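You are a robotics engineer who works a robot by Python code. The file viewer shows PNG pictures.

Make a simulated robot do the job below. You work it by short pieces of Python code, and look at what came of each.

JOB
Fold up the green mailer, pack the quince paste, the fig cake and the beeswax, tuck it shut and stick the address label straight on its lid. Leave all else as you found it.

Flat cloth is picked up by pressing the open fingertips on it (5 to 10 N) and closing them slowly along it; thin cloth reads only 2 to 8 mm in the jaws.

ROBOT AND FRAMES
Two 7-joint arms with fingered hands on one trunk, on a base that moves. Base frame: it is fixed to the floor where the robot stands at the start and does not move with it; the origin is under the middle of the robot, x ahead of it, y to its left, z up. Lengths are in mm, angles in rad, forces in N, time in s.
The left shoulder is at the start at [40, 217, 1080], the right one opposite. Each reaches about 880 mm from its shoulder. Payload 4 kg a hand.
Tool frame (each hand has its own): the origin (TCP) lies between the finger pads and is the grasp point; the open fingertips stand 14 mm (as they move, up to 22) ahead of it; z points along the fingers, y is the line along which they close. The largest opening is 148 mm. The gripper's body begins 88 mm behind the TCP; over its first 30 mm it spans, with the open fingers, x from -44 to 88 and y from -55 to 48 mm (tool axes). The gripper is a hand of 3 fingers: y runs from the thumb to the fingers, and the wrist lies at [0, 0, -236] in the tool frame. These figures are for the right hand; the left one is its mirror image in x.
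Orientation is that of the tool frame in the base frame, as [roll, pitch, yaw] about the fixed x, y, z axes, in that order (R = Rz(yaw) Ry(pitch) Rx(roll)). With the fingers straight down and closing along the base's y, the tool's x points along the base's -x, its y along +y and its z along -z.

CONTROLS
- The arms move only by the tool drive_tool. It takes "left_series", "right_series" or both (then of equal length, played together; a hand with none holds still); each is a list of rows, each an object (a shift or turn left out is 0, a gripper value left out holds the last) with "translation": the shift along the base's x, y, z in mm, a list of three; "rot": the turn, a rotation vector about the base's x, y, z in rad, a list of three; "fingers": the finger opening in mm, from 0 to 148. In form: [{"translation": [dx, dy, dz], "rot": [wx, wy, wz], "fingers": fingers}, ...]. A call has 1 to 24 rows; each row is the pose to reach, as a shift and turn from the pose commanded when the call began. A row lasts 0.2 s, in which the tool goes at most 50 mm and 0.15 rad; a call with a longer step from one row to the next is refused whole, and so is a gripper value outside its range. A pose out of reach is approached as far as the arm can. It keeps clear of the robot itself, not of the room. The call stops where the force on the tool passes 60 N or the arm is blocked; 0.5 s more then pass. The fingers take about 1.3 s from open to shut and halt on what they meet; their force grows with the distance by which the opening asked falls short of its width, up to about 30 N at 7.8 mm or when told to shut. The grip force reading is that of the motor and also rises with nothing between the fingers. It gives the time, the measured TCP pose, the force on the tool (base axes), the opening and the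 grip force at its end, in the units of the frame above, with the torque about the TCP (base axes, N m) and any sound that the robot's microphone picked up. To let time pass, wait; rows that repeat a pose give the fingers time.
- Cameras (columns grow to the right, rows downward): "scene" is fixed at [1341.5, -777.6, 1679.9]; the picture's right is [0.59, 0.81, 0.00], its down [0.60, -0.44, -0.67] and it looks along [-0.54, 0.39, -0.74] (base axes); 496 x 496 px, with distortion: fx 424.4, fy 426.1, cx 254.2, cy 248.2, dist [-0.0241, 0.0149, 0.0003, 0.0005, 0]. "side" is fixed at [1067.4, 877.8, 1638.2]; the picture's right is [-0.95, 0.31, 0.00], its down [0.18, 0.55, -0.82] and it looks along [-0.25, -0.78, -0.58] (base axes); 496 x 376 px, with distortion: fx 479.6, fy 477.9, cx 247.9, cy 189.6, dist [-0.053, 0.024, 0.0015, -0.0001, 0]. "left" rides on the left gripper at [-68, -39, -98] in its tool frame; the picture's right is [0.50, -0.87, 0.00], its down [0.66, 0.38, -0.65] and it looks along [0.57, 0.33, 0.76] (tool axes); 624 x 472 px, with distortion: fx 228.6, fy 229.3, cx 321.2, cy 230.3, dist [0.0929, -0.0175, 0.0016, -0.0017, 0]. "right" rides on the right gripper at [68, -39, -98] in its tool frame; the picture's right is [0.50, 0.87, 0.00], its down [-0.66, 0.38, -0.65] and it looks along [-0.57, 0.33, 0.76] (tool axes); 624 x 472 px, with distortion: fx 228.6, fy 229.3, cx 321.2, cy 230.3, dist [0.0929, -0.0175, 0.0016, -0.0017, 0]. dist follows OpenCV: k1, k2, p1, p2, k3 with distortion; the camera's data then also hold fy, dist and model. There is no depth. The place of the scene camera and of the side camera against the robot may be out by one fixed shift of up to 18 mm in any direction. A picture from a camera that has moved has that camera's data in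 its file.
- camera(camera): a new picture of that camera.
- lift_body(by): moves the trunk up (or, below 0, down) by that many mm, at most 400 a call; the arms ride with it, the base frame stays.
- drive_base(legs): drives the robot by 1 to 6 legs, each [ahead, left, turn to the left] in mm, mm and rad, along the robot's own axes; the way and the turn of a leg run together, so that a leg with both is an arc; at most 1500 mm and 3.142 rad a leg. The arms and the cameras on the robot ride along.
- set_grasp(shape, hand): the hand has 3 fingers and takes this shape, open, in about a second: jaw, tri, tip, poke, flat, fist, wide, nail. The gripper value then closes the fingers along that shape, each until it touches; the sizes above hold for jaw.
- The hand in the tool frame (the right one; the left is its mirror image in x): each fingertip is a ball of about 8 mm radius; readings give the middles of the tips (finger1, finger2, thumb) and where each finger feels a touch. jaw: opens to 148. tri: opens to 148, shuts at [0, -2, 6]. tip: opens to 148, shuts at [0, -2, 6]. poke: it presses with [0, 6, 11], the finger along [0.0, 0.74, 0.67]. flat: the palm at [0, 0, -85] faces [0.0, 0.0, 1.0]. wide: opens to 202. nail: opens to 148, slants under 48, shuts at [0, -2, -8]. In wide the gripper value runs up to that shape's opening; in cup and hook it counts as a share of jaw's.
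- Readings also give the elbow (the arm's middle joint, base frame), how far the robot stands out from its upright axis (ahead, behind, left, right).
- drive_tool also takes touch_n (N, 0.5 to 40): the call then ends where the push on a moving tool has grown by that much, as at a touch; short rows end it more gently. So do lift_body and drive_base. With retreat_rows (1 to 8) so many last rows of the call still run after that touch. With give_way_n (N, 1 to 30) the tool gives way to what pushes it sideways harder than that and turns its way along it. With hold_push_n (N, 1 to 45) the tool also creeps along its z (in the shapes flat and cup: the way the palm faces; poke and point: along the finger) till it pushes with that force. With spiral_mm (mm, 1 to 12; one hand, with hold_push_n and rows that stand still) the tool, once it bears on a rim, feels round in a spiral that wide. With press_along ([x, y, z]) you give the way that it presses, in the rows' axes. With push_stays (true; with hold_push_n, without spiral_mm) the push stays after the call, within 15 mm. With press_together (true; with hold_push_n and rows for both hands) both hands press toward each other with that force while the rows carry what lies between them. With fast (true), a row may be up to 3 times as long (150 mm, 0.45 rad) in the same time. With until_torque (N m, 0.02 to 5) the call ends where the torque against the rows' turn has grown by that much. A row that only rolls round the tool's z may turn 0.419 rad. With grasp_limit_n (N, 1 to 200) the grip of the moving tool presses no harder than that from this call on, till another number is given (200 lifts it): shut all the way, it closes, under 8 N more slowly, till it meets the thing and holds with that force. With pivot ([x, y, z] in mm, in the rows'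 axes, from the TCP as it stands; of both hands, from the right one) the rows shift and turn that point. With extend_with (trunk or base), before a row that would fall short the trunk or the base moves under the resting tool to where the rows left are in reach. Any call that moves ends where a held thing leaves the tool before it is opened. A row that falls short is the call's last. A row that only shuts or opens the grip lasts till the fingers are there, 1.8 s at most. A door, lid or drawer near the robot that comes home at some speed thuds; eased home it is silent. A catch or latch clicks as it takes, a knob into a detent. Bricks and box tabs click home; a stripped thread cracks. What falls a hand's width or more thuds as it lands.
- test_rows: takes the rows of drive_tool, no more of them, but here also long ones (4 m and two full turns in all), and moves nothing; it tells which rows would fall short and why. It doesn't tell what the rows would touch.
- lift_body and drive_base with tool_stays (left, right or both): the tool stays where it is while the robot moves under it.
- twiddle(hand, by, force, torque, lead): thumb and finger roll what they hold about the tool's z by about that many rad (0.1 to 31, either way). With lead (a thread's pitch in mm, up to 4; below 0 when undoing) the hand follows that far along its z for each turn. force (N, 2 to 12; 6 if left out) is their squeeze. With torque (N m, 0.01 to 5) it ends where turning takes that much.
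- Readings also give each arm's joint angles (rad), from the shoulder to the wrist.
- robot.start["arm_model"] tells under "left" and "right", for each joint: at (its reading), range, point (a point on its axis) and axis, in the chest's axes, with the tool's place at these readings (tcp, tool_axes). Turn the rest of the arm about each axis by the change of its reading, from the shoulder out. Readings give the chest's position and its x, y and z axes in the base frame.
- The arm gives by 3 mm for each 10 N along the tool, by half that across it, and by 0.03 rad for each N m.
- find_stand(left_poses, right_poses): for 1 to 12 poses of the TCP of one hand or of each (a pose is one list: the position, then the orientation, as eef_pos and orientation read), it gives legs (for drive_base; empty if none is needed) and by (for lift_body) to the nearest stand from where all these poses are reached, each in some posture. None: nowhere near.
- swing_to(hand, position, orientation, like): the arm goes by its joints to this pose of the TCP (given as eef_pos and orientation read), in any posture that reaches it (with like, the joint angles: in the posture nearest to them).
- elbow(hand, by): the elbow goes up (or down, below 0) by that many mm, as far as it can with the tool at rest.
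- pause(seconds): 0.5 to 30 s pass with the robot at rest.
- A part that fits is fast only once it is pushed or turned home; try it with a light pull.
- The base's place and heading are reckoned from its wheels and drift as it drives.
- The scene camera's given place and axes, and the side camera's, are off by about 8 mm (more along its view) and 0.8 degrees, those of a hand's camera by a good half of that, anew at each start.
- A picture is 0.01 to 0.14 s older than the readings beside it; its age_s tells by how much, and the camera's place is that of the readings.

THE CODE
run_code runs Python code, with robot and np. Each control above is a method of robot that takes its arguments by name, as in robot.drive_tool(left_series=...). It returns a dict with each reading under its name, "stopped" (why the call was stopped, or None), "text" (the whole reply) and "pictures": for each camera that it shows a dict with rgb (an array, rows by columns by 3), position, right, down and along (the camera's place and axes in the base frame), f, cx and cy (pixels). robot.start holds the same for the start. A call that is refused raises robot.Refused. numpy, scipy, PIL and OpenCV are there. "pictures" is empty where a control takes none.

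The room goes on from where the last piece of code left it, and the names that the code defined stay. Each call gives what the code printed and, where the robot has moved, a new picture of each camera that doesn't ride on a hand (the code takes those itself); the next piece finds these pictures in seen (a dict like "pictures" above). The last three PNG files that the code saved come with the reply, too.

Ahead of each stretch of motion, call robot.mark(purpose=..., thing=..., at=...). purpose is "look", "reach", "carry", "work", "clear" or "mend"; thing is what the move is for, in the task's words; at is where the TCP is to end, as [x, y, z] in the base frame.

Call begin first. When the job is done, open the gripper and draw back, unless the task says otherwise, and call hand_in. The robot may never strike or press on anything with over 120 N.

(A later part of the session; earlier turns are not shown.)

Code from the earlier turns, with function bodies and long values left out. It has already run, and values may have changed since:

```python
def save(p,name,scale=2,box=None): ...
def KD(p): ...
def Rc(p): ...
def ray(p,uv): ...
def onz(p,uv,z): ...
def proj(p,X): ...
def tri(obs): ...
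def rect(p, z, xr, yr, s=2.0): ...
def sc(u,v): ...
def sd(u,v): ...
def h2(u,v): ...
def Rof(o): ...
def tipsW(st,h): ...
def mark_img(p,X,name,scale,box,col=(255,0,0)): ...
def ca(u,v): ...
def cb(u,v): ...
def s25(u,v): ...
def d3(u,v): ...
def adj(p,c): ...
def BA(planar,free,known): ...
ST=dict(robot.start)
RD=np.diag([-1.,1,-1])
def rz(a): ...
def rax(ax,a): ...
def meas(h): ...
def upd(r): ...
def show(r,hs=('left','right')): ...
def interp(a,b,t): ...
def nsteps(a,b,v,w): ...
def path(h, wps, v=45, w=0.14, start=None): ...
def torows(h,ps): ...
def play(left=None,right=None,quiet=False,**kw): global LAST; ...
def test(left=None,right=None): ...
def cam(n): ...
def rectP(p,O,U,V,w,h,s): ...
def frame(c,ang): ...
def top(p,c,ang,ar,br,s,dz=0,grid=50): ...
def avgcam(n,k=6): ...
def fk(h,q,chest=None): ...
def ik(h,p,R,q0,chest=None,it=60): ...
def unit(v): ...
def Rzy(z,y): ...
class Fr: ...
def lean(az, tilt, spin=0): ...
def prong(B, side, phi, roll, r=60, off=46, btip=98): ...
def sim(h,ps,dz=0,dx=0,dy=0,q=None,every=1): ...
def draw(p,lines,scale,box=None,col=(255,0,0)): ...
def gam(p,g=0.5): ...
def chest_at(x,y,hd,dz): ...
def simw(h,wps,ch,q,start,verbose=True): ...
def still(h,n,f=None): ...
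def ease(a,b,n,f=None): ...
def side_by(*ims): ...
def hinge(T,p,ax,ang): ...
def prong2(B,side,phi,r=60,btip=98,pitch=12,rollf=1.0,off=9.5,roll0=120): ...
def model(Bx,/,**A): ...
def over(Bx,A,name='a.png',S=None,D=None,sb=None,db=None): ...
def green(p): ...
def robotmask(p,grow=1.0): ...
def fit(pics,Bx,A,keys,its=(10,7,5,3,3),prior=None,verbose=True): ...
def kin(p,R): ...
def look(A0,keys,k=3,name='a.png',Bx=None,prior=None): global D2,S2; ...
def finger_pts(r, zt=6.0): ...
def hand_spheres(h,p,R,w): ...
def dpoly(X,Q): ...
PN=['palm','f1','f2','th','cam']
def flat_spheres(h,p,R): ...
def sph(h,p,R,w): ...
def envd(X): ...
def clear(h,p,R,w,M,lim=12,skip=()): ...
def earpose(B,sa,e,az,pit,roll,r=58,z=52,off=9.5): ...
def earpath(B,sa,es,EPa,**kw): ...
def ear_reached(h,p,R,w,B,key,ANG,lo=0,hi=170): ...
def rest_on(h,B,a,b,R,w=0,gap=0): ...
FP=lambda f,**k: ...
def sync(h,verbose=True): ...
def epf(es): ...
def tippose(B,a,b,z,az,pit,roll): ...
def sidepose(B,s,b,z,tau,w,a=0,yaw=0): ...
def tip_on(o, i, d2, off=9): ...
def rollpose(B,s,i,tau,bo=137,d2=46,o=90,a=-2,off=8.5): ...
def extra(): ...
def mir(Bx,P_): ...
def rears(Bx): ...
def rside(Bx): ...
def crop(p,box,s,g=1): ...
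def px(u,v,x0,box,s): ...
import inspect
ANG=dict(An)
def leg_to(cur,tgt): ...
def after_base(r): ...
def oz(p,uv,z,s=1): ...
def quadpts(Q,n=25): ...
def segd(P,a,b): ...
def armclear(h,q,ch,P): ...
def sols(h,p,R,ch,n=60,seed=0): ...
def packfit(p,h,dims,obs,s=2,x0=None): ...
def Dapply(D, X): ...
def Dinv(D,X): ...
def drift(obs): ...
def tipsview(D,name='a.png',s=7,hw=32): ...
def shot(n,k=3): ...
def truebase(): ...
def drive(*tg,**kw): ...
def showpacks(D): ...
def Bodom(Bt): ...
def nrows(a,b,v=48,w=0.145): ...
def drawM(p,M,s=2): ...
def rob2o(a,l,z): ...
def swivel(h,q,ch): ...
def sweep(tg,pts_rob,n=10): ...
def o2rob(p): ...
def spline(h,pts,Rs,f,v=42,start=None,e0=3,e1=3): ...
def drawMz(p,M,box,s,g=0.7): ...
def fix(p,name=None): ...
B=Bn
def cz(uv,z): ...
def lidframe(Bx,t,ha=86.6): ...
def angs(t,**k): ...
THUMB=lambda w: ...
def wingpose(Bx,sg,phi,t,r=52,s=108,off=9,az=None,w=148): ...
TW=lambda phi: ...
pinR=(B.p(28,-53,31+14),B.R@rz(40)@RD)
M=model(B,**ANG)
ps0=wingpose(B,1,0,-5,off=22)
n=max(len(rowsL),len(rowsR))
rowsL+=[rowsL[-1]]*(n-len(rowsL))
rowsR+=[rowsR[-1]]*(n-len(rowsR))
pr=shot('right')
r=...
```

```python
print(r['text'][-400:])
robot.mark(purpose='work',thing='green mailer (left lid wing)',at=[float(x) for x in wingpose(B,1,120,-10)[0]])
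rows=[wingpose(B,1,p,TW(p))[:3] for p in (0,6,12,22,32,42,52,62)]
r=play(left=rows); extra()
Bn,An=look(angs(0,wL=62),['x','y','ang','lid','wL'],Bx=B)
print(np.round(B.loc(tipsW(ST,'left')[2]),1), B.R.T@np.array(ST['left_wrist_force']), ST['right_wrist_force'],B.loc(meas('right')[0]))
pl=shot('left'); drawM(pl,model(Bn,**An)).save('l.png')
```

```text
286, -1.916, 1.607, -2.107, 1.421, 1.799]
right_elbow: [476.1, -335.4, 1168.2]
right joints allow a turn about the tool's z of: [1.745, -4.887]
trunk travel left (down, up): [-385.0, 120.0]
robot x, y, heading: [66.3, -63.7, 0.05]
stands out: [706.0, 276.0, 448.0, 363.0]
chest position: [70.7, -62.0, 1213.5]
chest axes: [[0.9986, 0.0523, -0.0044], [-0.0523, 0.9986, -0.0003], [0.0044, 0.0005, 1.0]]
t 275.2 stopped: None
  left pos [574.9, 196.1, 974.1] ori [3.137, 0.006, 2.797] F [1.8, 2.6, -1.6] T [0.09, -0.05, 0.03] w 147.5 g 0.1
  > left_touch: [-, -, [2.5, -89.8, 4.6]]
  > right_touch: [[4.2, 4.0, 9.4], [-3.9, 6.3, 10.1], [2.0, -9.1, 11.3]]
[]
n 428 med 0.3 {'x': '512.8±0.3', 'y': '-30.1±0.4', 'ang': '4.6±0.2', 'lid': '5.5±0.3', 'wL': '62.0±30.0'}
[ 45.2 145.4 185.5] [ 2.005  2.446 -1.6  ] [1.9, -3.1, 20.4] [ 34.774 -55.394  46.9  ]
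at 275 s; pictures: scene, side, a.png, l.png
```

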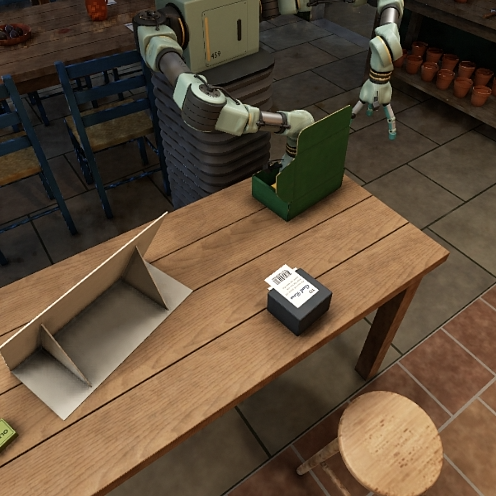

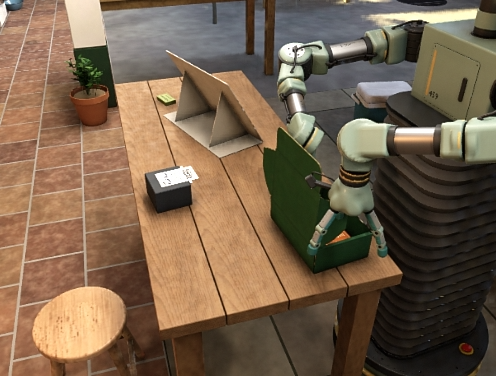

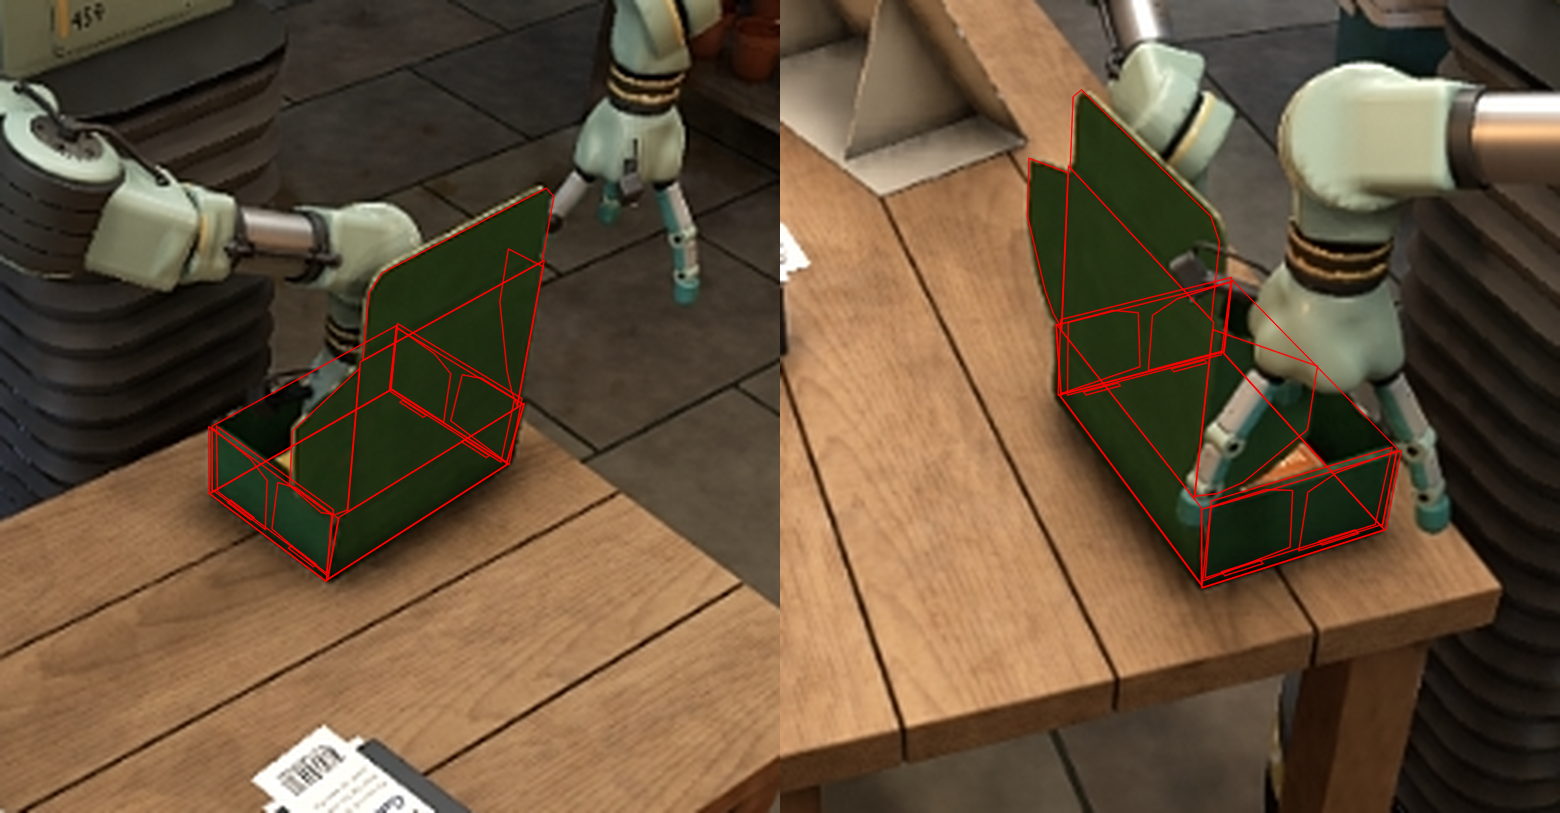

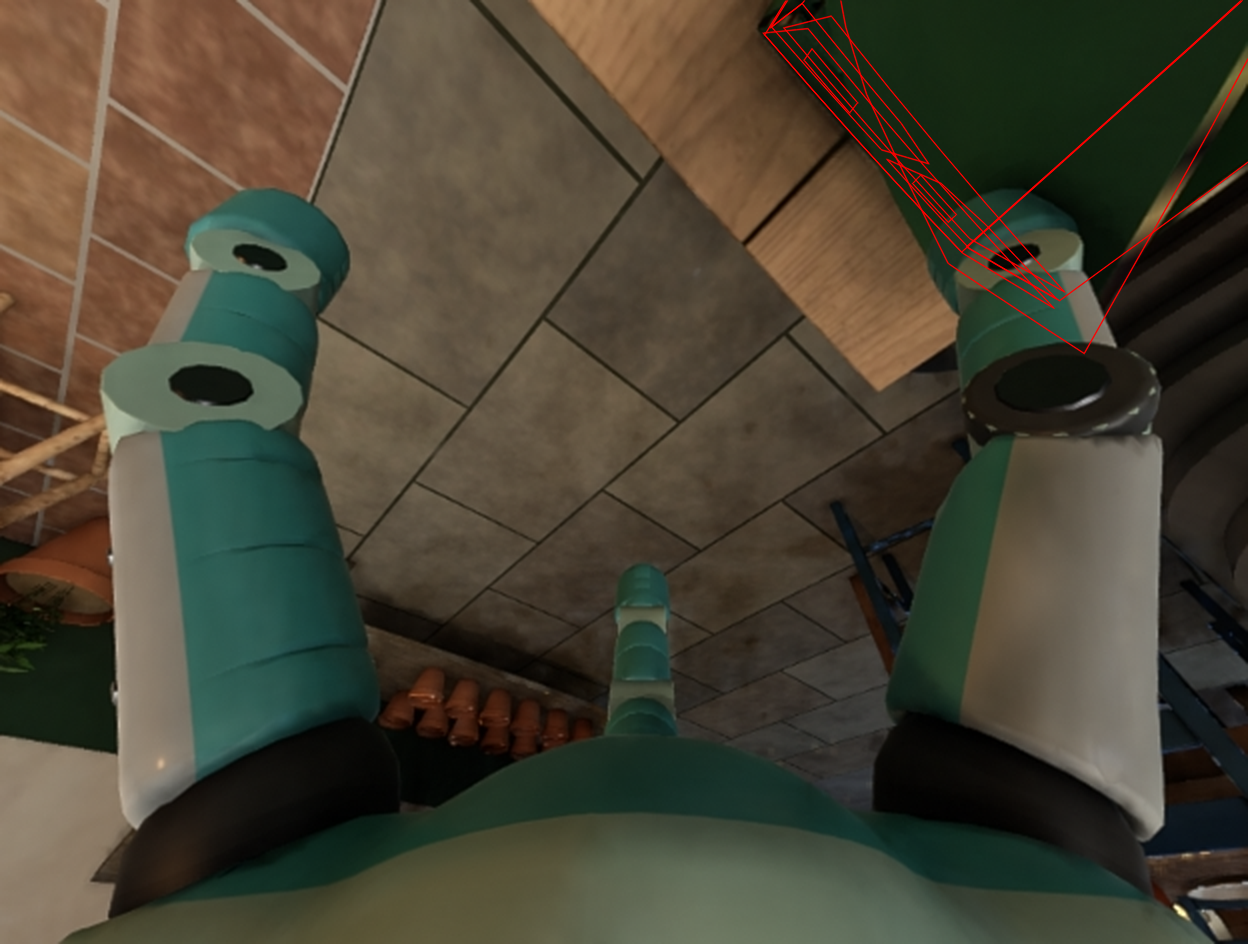

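```python
def wingang(Bx,sg,t,c,off=9):
    H,th,n,bb=lidframe(Bx,t); d=c-H; x=sg*(d@bb)-112; y=d@n; rr=np.hypot(x,y)
    return np.degrees(np.arctan2(y,x)+np.arcsin(off/rr)),np.sqrt(rr**2-off**2),d@th
rows=[wingpose(B,1,p,TW(p))[:3] for p in (70,80,90,100,110)]
r=play(left=rows); extra()
Bn,An=look(angs(-5,wL=110),['x','y','ang','lid'],Bx=B)
t_=An['lid']-90+An['B']; print('t',t_,wingang(Bn,1,t_,tipsW(ST,'left')[2]), B.R.T@np.array(ST['left_wrist_force']), ST['right_wrist_force'])
pl=shot('left'); drawM(pl,model(Bn,**An)).save('l.png')
```

```text
t 276.8 stopped: None
  left pos [567.6, 160.3, 979.4] ori [3.137, 0.001, 3.006] F [0.0, 1.3, -0.6] T [0.03, 0.02, -0.06] w 147.1 g 0.1
  > left_touch: [-, -, [-5.2, -89.9, 2.8]]
  > right_touch: [[4.5, 4.0, 10.6], [-4.1, 5.0, 10.9], [2.2, -9.5, 10.0]]
[]
n 443 med 0.3 {'x': '512.8±0.3', 'y': '-30.2±0.4', 'ang': '4.7±0.2', 'lid': '-0.2±0.3'}
t -5.348933181078721 (np.float64(110.730581064144), np.float64(45.28726787192903), np.float64(109.54881970232408)) [ 0.105  1.296 -0.6  ] [2.2, -1.8, 20.8]
at 277 s; pictures: scene, side, a.png, l.png
```

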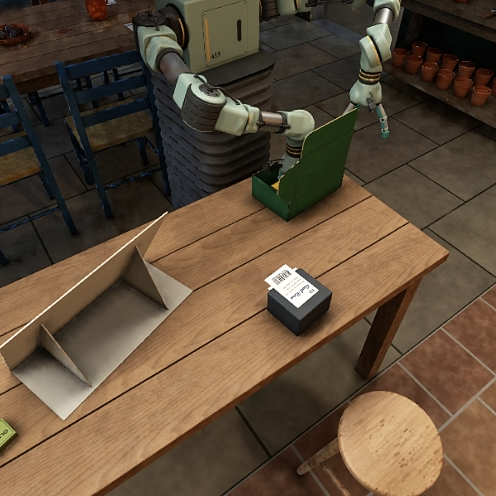

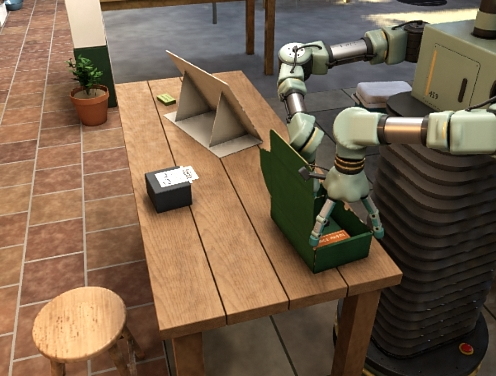

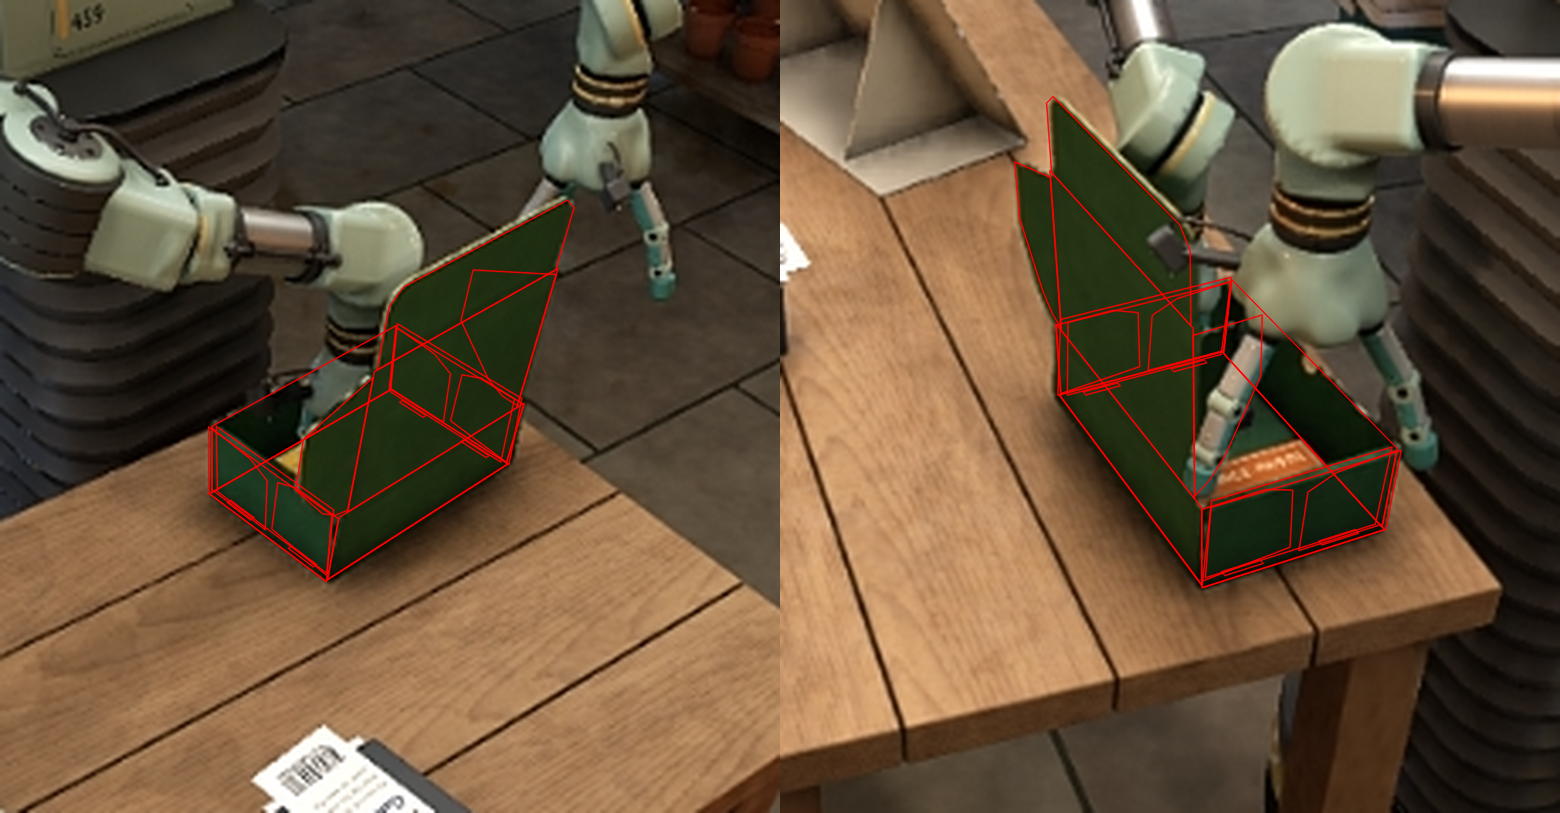

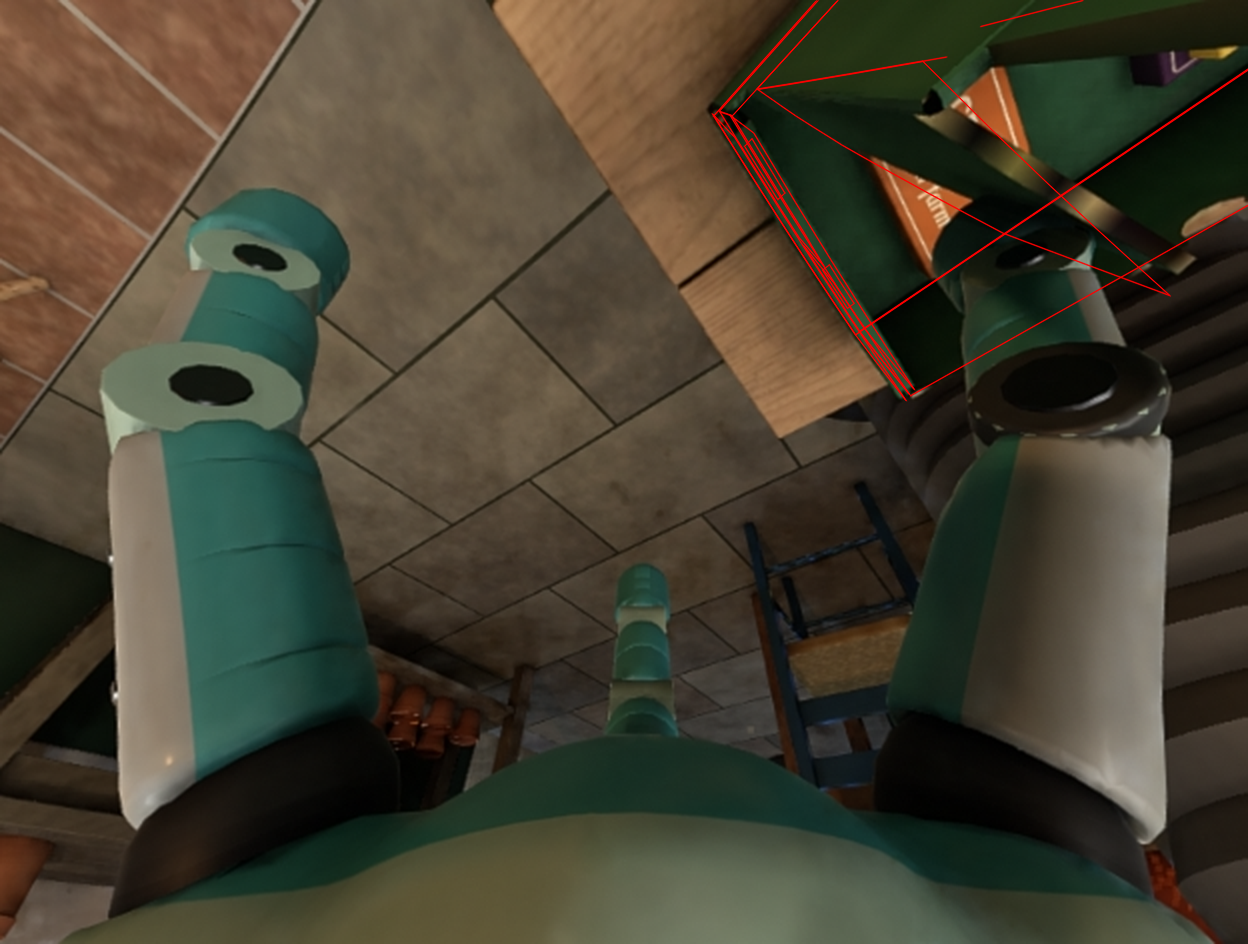

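```python
rows=[wingpose(B,1,p,t,r=r_)[:3] for p,t,r_ in ((116,-6,47),(120,-6,47),(120,-6,47),(105,-5,49),(88,-5,50),(72,-5,52),(62,-5,52))]
r=play(left=rows); extra()
Bn,An=look(angs(-5,wL=82),['x','y','ang','lid'],Bx=B)
print(B.R.T@np.array(ST['left_wrist_force']), ST['right_wrist_force'])
pl=shot('left'); drawM(pl,model(Bn,**An)).save('l.png')
pr=shot('right'); drawM(pr,model(Bn,**An)).save('b.png')
```

```text
t 278.8 stopped: None
  left pos [585.0, 196.5, 975.9] ori [-3.139, 0.001, 2.799] F [-0.3, 0.0, -0.3] T [-0.02, -0.05, 0.01] w 147.7 g 0.1
  > right_touch: [[3.9, 4.1, 11.2], [-3.4, 4.9, 10.8], [1.9, -9.0, 10.5]]
[]
n 412 med 0.3 {'x': '512.6±0.3', 'y': '-30.1±0.4', 'ang': '4.7±0.2', 'lid': '-1.7±0.2'}
[-0.299  0.024 -0.3  ] [0.7, -2.0, 21.0]
at 279 s; pictures: scene, side, a.png, l.png, b.png
```

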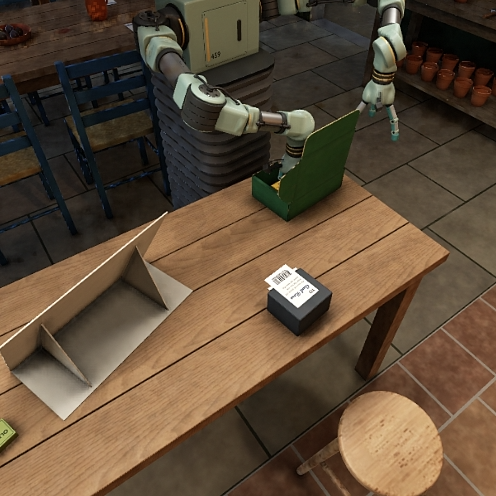

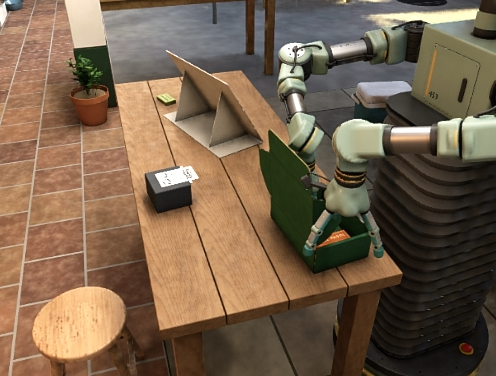

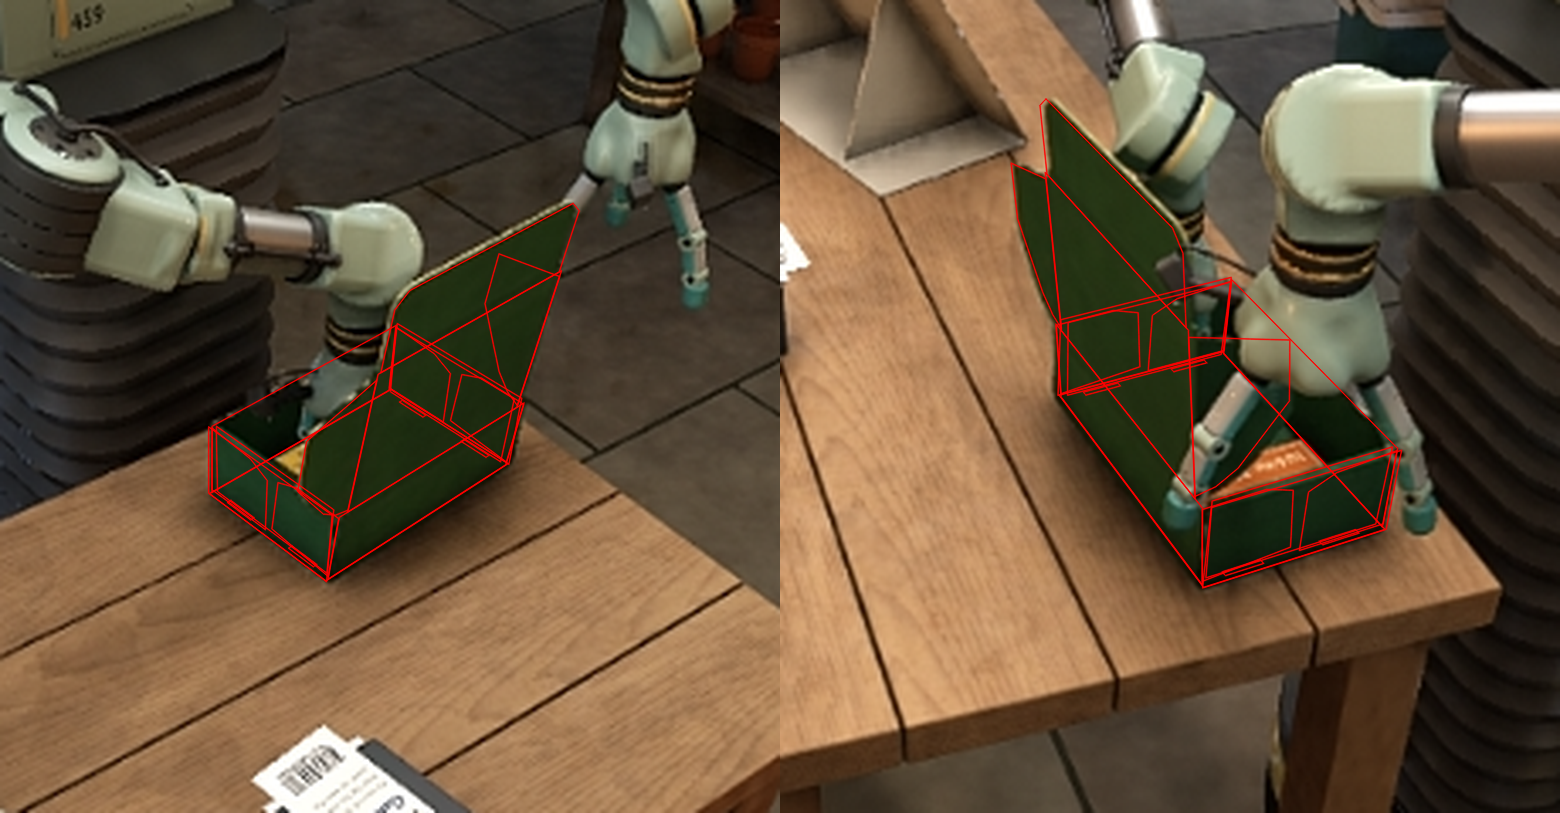

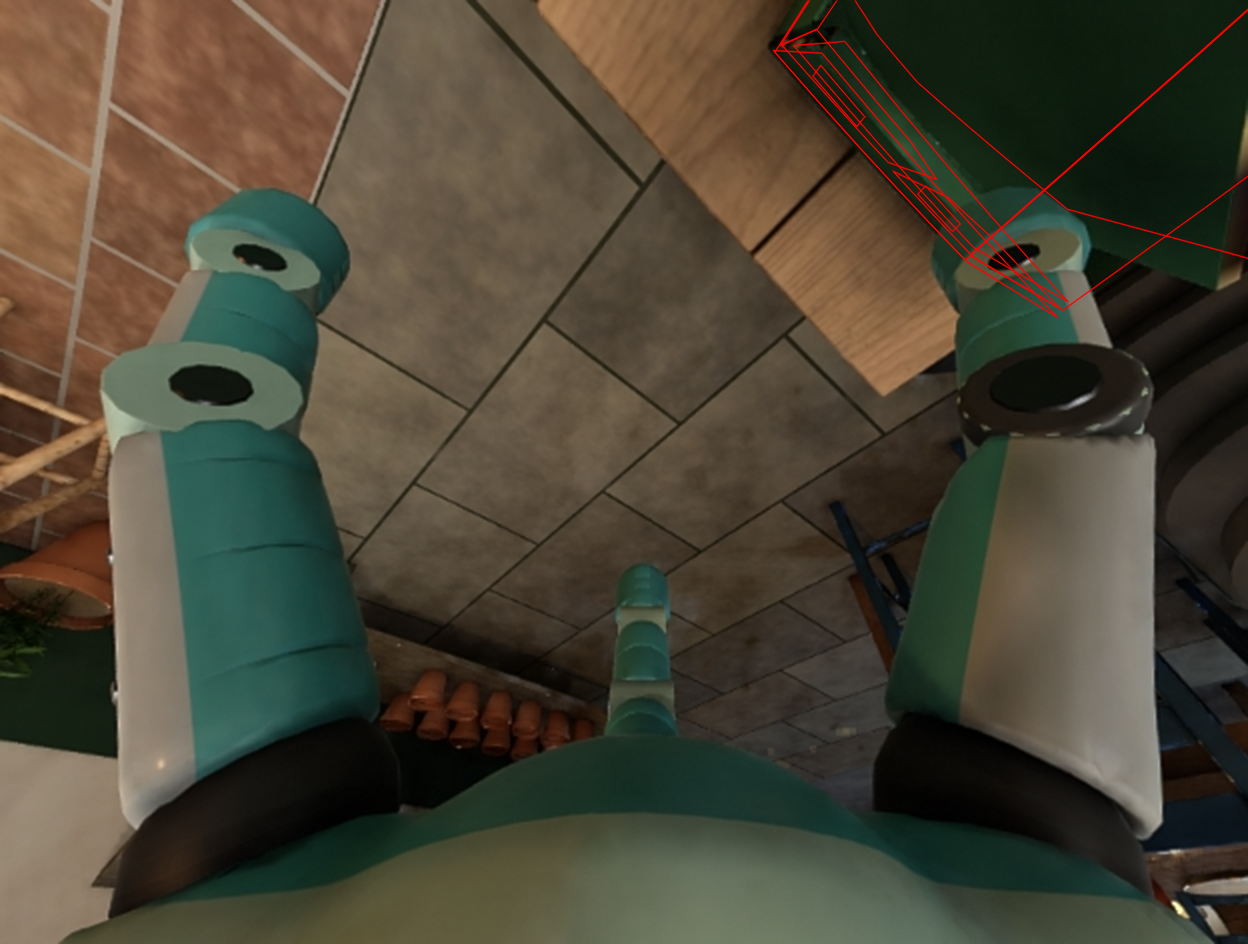

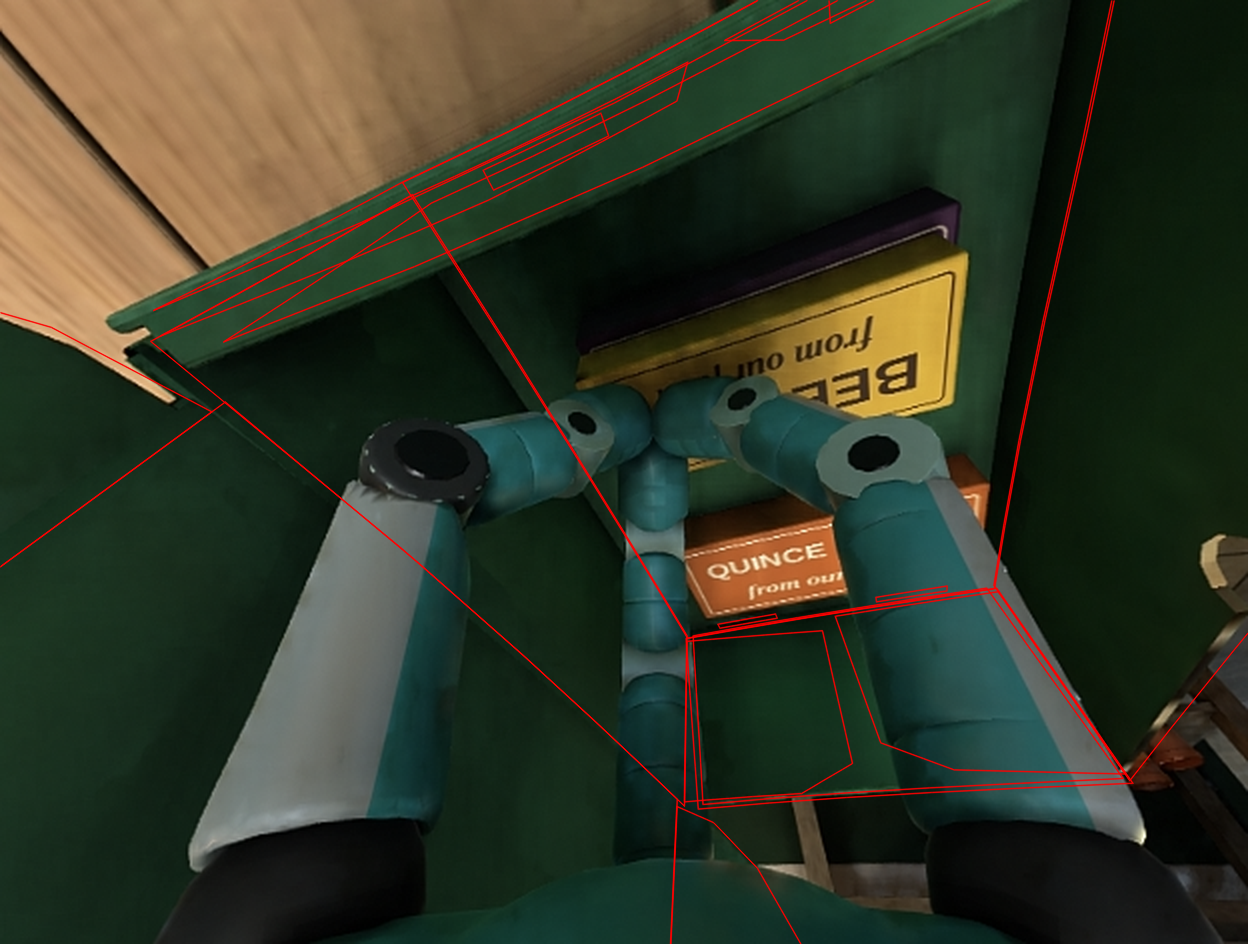

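```python
for wl in (70,74,78,82):
    M_=model(Bn,**dict(An,wL=wl)); print(wl,np.round((proj(pl,M_['wL'])+0.5)*2-0.5).tolist()[2:6])
crop(pl,(480,0,624,180),6,0.5).save('l.png')
pd=shot('side',5); drawMz(pd,{'w':model(Bn,**dict(An,wL=76))['wL']},(295,180,375,270),10,0.5).save('b.png')
```

```text
70 [[893.0, 101.0], [998.0, 251.0], [1155.0, 324.0], [-20000.0, -20000.0]]
74 [[901.0, 95.0], [1020.0, 239.0], [1195.0, 308.0], [-20000.0, -20000.0]]
78 [[909.0, 89.0], [1043.0, 224.0], [1236.0, 288.0], [-20000.0, -20000.0]]
82 [[916.0, 81.0], [1067.0, 208.0], [1279.0, 266.0], [-20000.0, -20000.0]]
at 279 s; pictures: l.png, b.png
```

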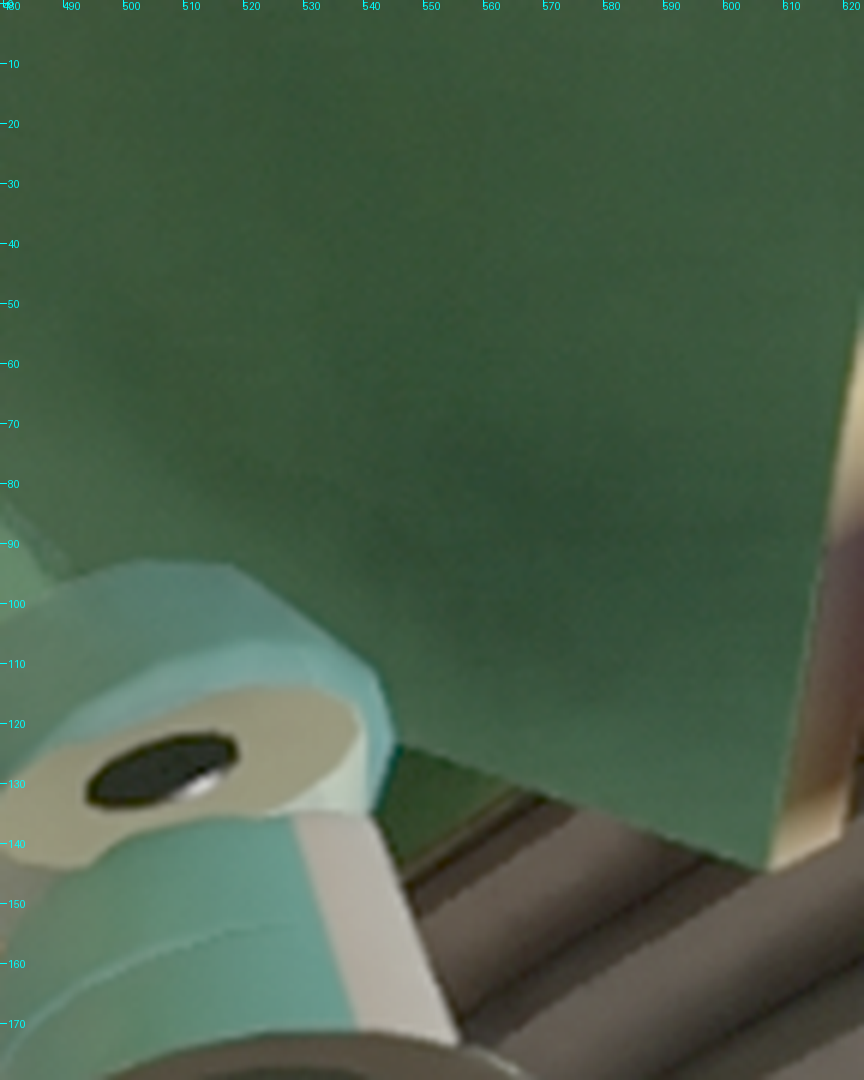

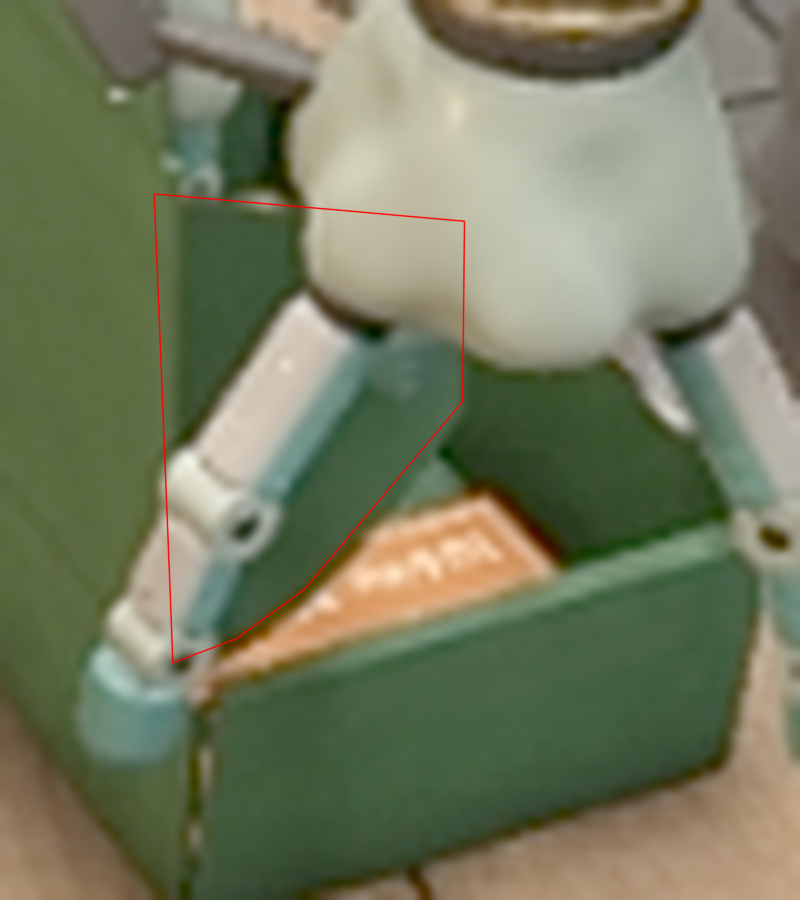

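```python
rows=[wingpose(B,1,p,t,r=r_)[:3] for p,t,r_ in ((85,-6,50),(105,-6,49),(118,-7,48),(125,-7.5,47),(125,-7.5,47),(108,-6,49),(88,-6,50),(70,-6,52))]
r=play(left=rows); extra()
Bn,An=look(angs(-6.5,wL=82),['x','y','ang','lid'],Bx=B)
pl=shot('left'); drawM(pl,model(Bn,**An)).save('l.png')
for wl in (78,82,86):
    M_=model(Bn,**dict(An,wL=wl)); print(wl,np.round((proj(pl,M_['wL'])+0.5)*2-0.5).tolist()[2:6])
```

```text
t 281.6 stopped: None
  left pos [581.4, 189.9, 978.3] ori [-3.139, 0.0, 2.833] F [0.9, -0.2, 0.5] T [-0.01, 0.02, -0.01] w 147.7 g 0.0
  > right_touch: [[3.9, 4.2, 10.7], [-3.7, 4.5, 11.8], [1.8, -8.6, 10.9]]
[]
n 427 med 0.3 {'x': '512.7±0.3', 'y': '-30.1±0.4', 'ang': '4.7±0.2', 'lid': '-1.7±0.2'}
78 [[883.0, 101.0], [1002.0, 238.0], [1165.0, 304.0], [1211.0, -297.0]]
82 [[890.0, 95.0], [1024.0, 224.0], [1204.0, 284.0], [1211.0, -297.0]]
86 [[897.0, 87.0], [1047.0, 207.0], [1245.0, 261.0], [1211.0, -297.0]]
at 282 s; pictures: scene, side, a.png, l.png
```

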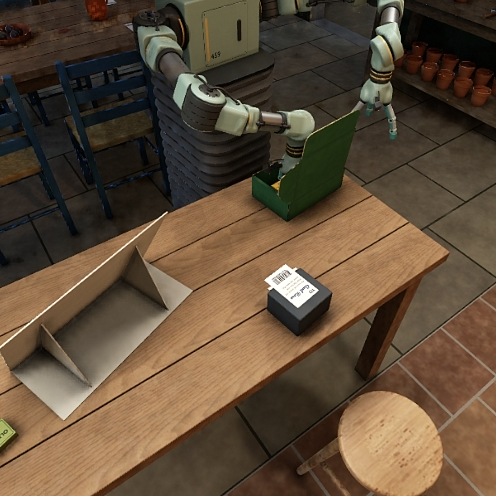

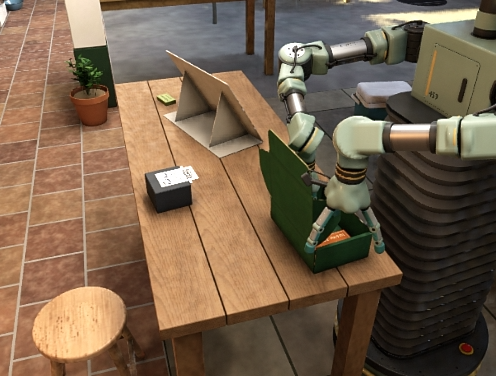

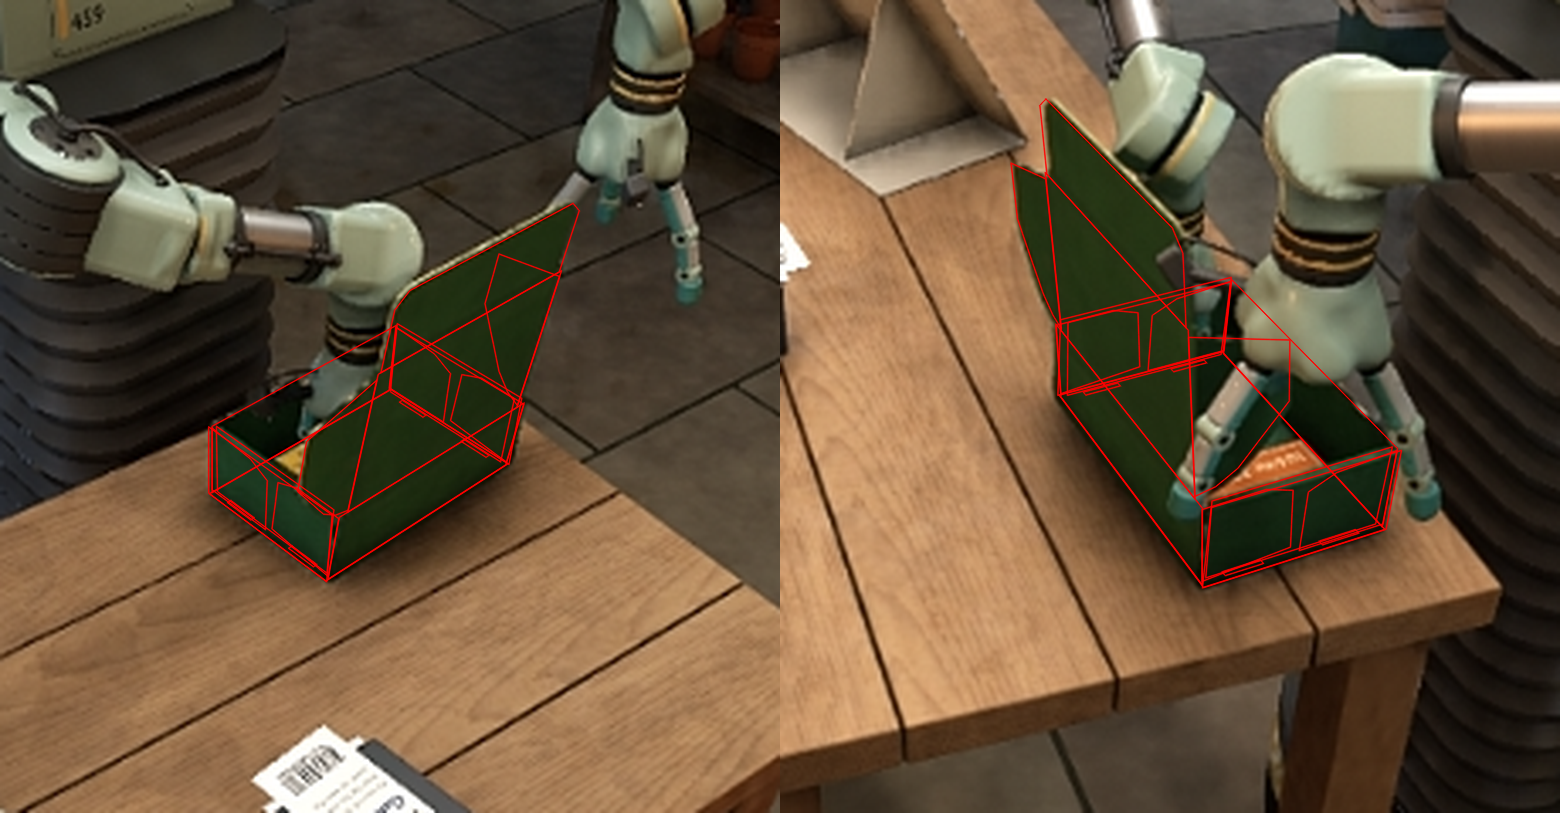

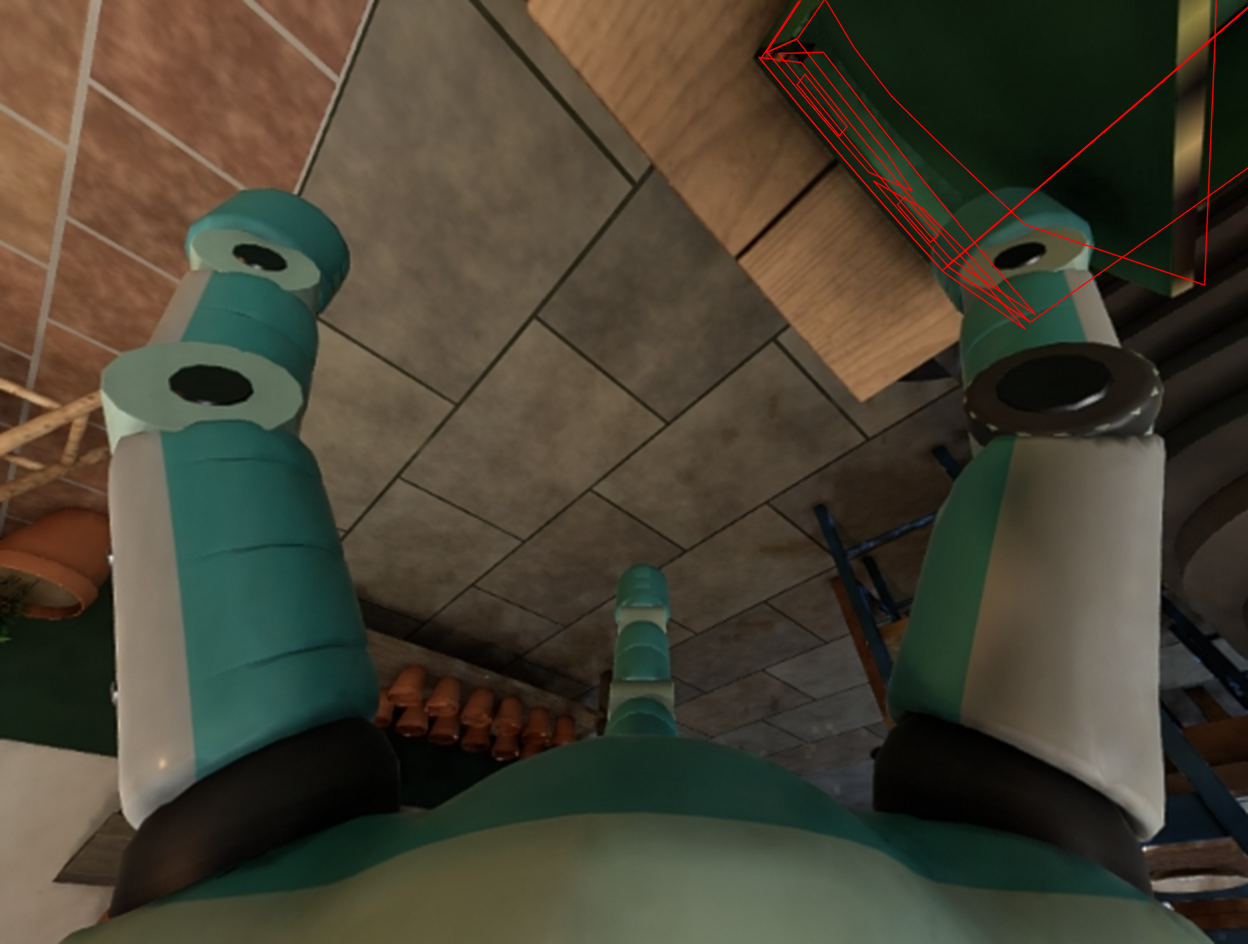

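```python
B=Fr(513.0,-30.1,4.68); ANG['wL']=80
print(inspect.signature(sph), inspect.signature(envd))
X,rad,idn=sph('left',np.zeros(3),np.eye(3),'flat')
for k in np.unique(idn): print(PN[k] if not isinstance(k,str) else k,np.round(np.c_[X[np.array(idn)==k],rad[np.array(idn)==k]][::3]).tolist())
FT={'f1':np.array([-15,14,15.]),'f2':np.array([18,10,15.])}
def suppose(Bx,t,yaw,slope,roll,d=20,b=20):
    H,th,n,bb=lidframe(Bx,t); y,s=np.radians([yaw,slope])
    back=np.cos(s)*(np.cos(y)*n+np.sin(y)*bb)-np.sin(s)*th      # tip -> wrist
    z=-back; yv=unit(th-(th@z)*z); R=np.c_[np.cross(yv,z),yv,z]@rz(roll)
    k=min(FT,key=lambda k:(R@FT[k])@n); c=H+(155.5-d)*th+9*n+b*bb
    return c-R@FT[k],R,k
T0=14
Ms=[model(B,**angs(T0,wL=80,wR=80,tuck=p)) for p in (104,)]
ch=(np.array(ST['chest position']),rz(2.9)); res=[]
for yaw in (25,35,45,55):
  for slope in (8,14,20,26):
    for roll in range(0,360,30):
      for b in (0,25,50):
        p,R,k=suppose(B,T0,yaw,slope,roll,20,b)
        c=clear('left',p,R,'flat',Ms[0],25)
        c2={kk:v for kk,v in c.items() if kk!='lid:'+k}
        res.append((min(c2.values()) if c2 else 25,yaw,slope,roll,b,k,c2))
res.sort(key=lambda x:-x[0])
for x in res[:14]: print(x)
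```

```text
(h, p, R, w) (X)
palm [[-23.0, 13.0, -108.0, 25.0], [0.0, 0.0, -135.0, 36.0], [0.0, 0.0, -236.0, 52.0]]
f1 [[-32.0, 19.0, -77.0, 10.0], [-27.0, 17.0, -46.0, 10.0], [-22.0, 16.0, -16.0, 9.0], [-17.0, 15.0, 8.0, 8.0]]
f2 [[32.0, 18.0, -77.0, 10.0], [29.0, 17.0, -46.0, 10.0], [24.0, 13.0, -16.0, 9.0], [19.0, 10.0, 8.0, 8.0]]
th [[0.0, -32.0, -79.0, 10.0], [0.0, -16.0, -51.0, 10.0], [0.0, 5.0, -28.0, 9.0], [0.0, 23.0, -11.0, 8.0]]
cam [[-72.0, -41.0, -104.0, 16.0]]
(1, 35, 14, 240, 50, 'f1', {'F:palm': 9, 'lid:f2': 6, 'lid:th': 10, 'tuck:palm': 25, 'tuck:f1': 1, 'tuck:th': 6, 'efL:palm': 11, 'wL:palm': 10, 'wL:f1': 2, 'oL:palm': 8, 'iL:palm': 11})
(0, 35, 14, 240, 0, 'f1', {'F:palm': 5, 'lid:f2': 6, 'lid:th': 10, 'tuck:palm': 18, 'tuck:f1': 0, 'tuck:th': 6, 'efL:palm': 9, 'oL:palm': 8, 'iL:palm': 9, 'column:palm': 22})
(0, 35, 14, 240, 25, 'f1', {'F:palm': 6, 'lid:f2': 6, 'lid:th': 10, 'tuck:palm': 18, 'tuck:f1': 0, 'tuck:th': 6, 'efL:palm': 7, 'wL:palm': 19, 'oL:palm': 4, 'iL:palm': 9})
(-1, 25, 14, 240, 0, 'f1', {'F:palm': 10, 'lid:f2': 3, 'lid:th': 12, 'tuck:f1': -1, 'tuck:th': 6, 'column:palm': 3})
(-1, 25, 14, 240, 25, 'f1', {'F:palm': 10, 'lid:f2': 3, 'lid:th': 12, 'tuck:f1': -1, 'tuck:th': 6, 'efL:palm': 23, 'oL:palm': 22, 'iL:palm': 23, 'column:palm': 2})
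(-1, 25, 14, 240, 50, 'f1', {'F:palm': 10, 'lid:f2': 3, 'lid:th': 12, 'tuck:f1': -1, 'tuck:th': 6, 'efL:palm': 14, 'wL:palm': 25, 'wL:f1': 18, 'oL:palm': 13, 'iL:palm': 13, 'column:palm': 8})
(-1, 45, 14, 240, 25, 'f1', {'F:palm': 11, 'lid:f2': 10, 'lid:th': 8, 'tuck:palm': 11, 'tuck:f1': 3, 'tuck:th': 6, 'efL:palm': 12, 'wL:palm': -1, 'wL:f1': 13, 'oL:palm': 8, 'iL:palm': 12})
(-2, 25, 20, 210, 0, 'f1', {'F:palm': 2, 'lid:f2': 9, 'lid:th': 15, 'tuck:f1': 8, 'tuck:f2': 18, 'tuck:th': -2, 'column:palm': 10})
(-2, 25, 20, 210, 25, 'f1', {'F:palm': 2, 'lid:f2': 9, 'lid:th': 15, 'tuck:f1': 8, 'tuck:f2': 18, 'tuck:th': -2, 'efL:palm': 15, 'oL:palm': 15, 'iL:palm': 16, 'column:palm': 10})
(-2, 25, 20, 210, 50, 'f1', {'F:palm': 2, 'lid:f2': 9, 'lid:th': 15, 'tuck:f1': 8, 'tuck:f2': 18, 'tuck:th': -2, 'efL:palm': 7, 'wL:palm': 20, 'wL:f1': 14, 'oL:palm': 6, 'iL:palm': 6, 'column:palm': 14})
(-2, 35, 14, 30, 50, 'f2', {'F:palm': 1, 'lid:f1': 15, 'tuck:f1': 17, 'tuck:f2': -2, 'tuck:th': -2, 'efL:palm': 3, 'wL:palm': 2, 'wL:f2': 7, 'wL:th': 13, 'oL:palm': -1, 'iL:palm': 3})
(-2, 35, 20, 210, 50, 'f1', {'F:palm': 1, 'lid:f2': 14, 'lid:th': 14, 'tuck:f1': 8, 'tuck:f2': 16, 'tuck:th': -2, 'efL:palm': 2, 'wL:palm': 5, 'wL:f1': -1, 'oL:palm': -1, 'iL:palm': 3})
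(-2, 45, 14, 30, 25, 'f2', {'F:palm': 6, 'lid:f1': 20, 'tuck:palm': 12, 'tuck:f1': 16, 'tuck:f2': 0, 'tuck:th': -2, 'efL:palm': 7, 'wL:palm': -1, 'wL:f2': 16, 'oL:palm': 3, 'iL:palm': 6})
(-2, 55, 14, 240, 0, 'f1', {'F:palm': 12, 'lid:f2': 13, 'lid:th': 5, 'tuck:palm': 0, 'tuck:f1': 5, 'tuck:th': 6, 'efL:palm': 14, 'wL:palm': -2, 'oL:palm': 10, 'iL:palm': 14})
at 282 s; pictures: none, as the robot has not moved
```

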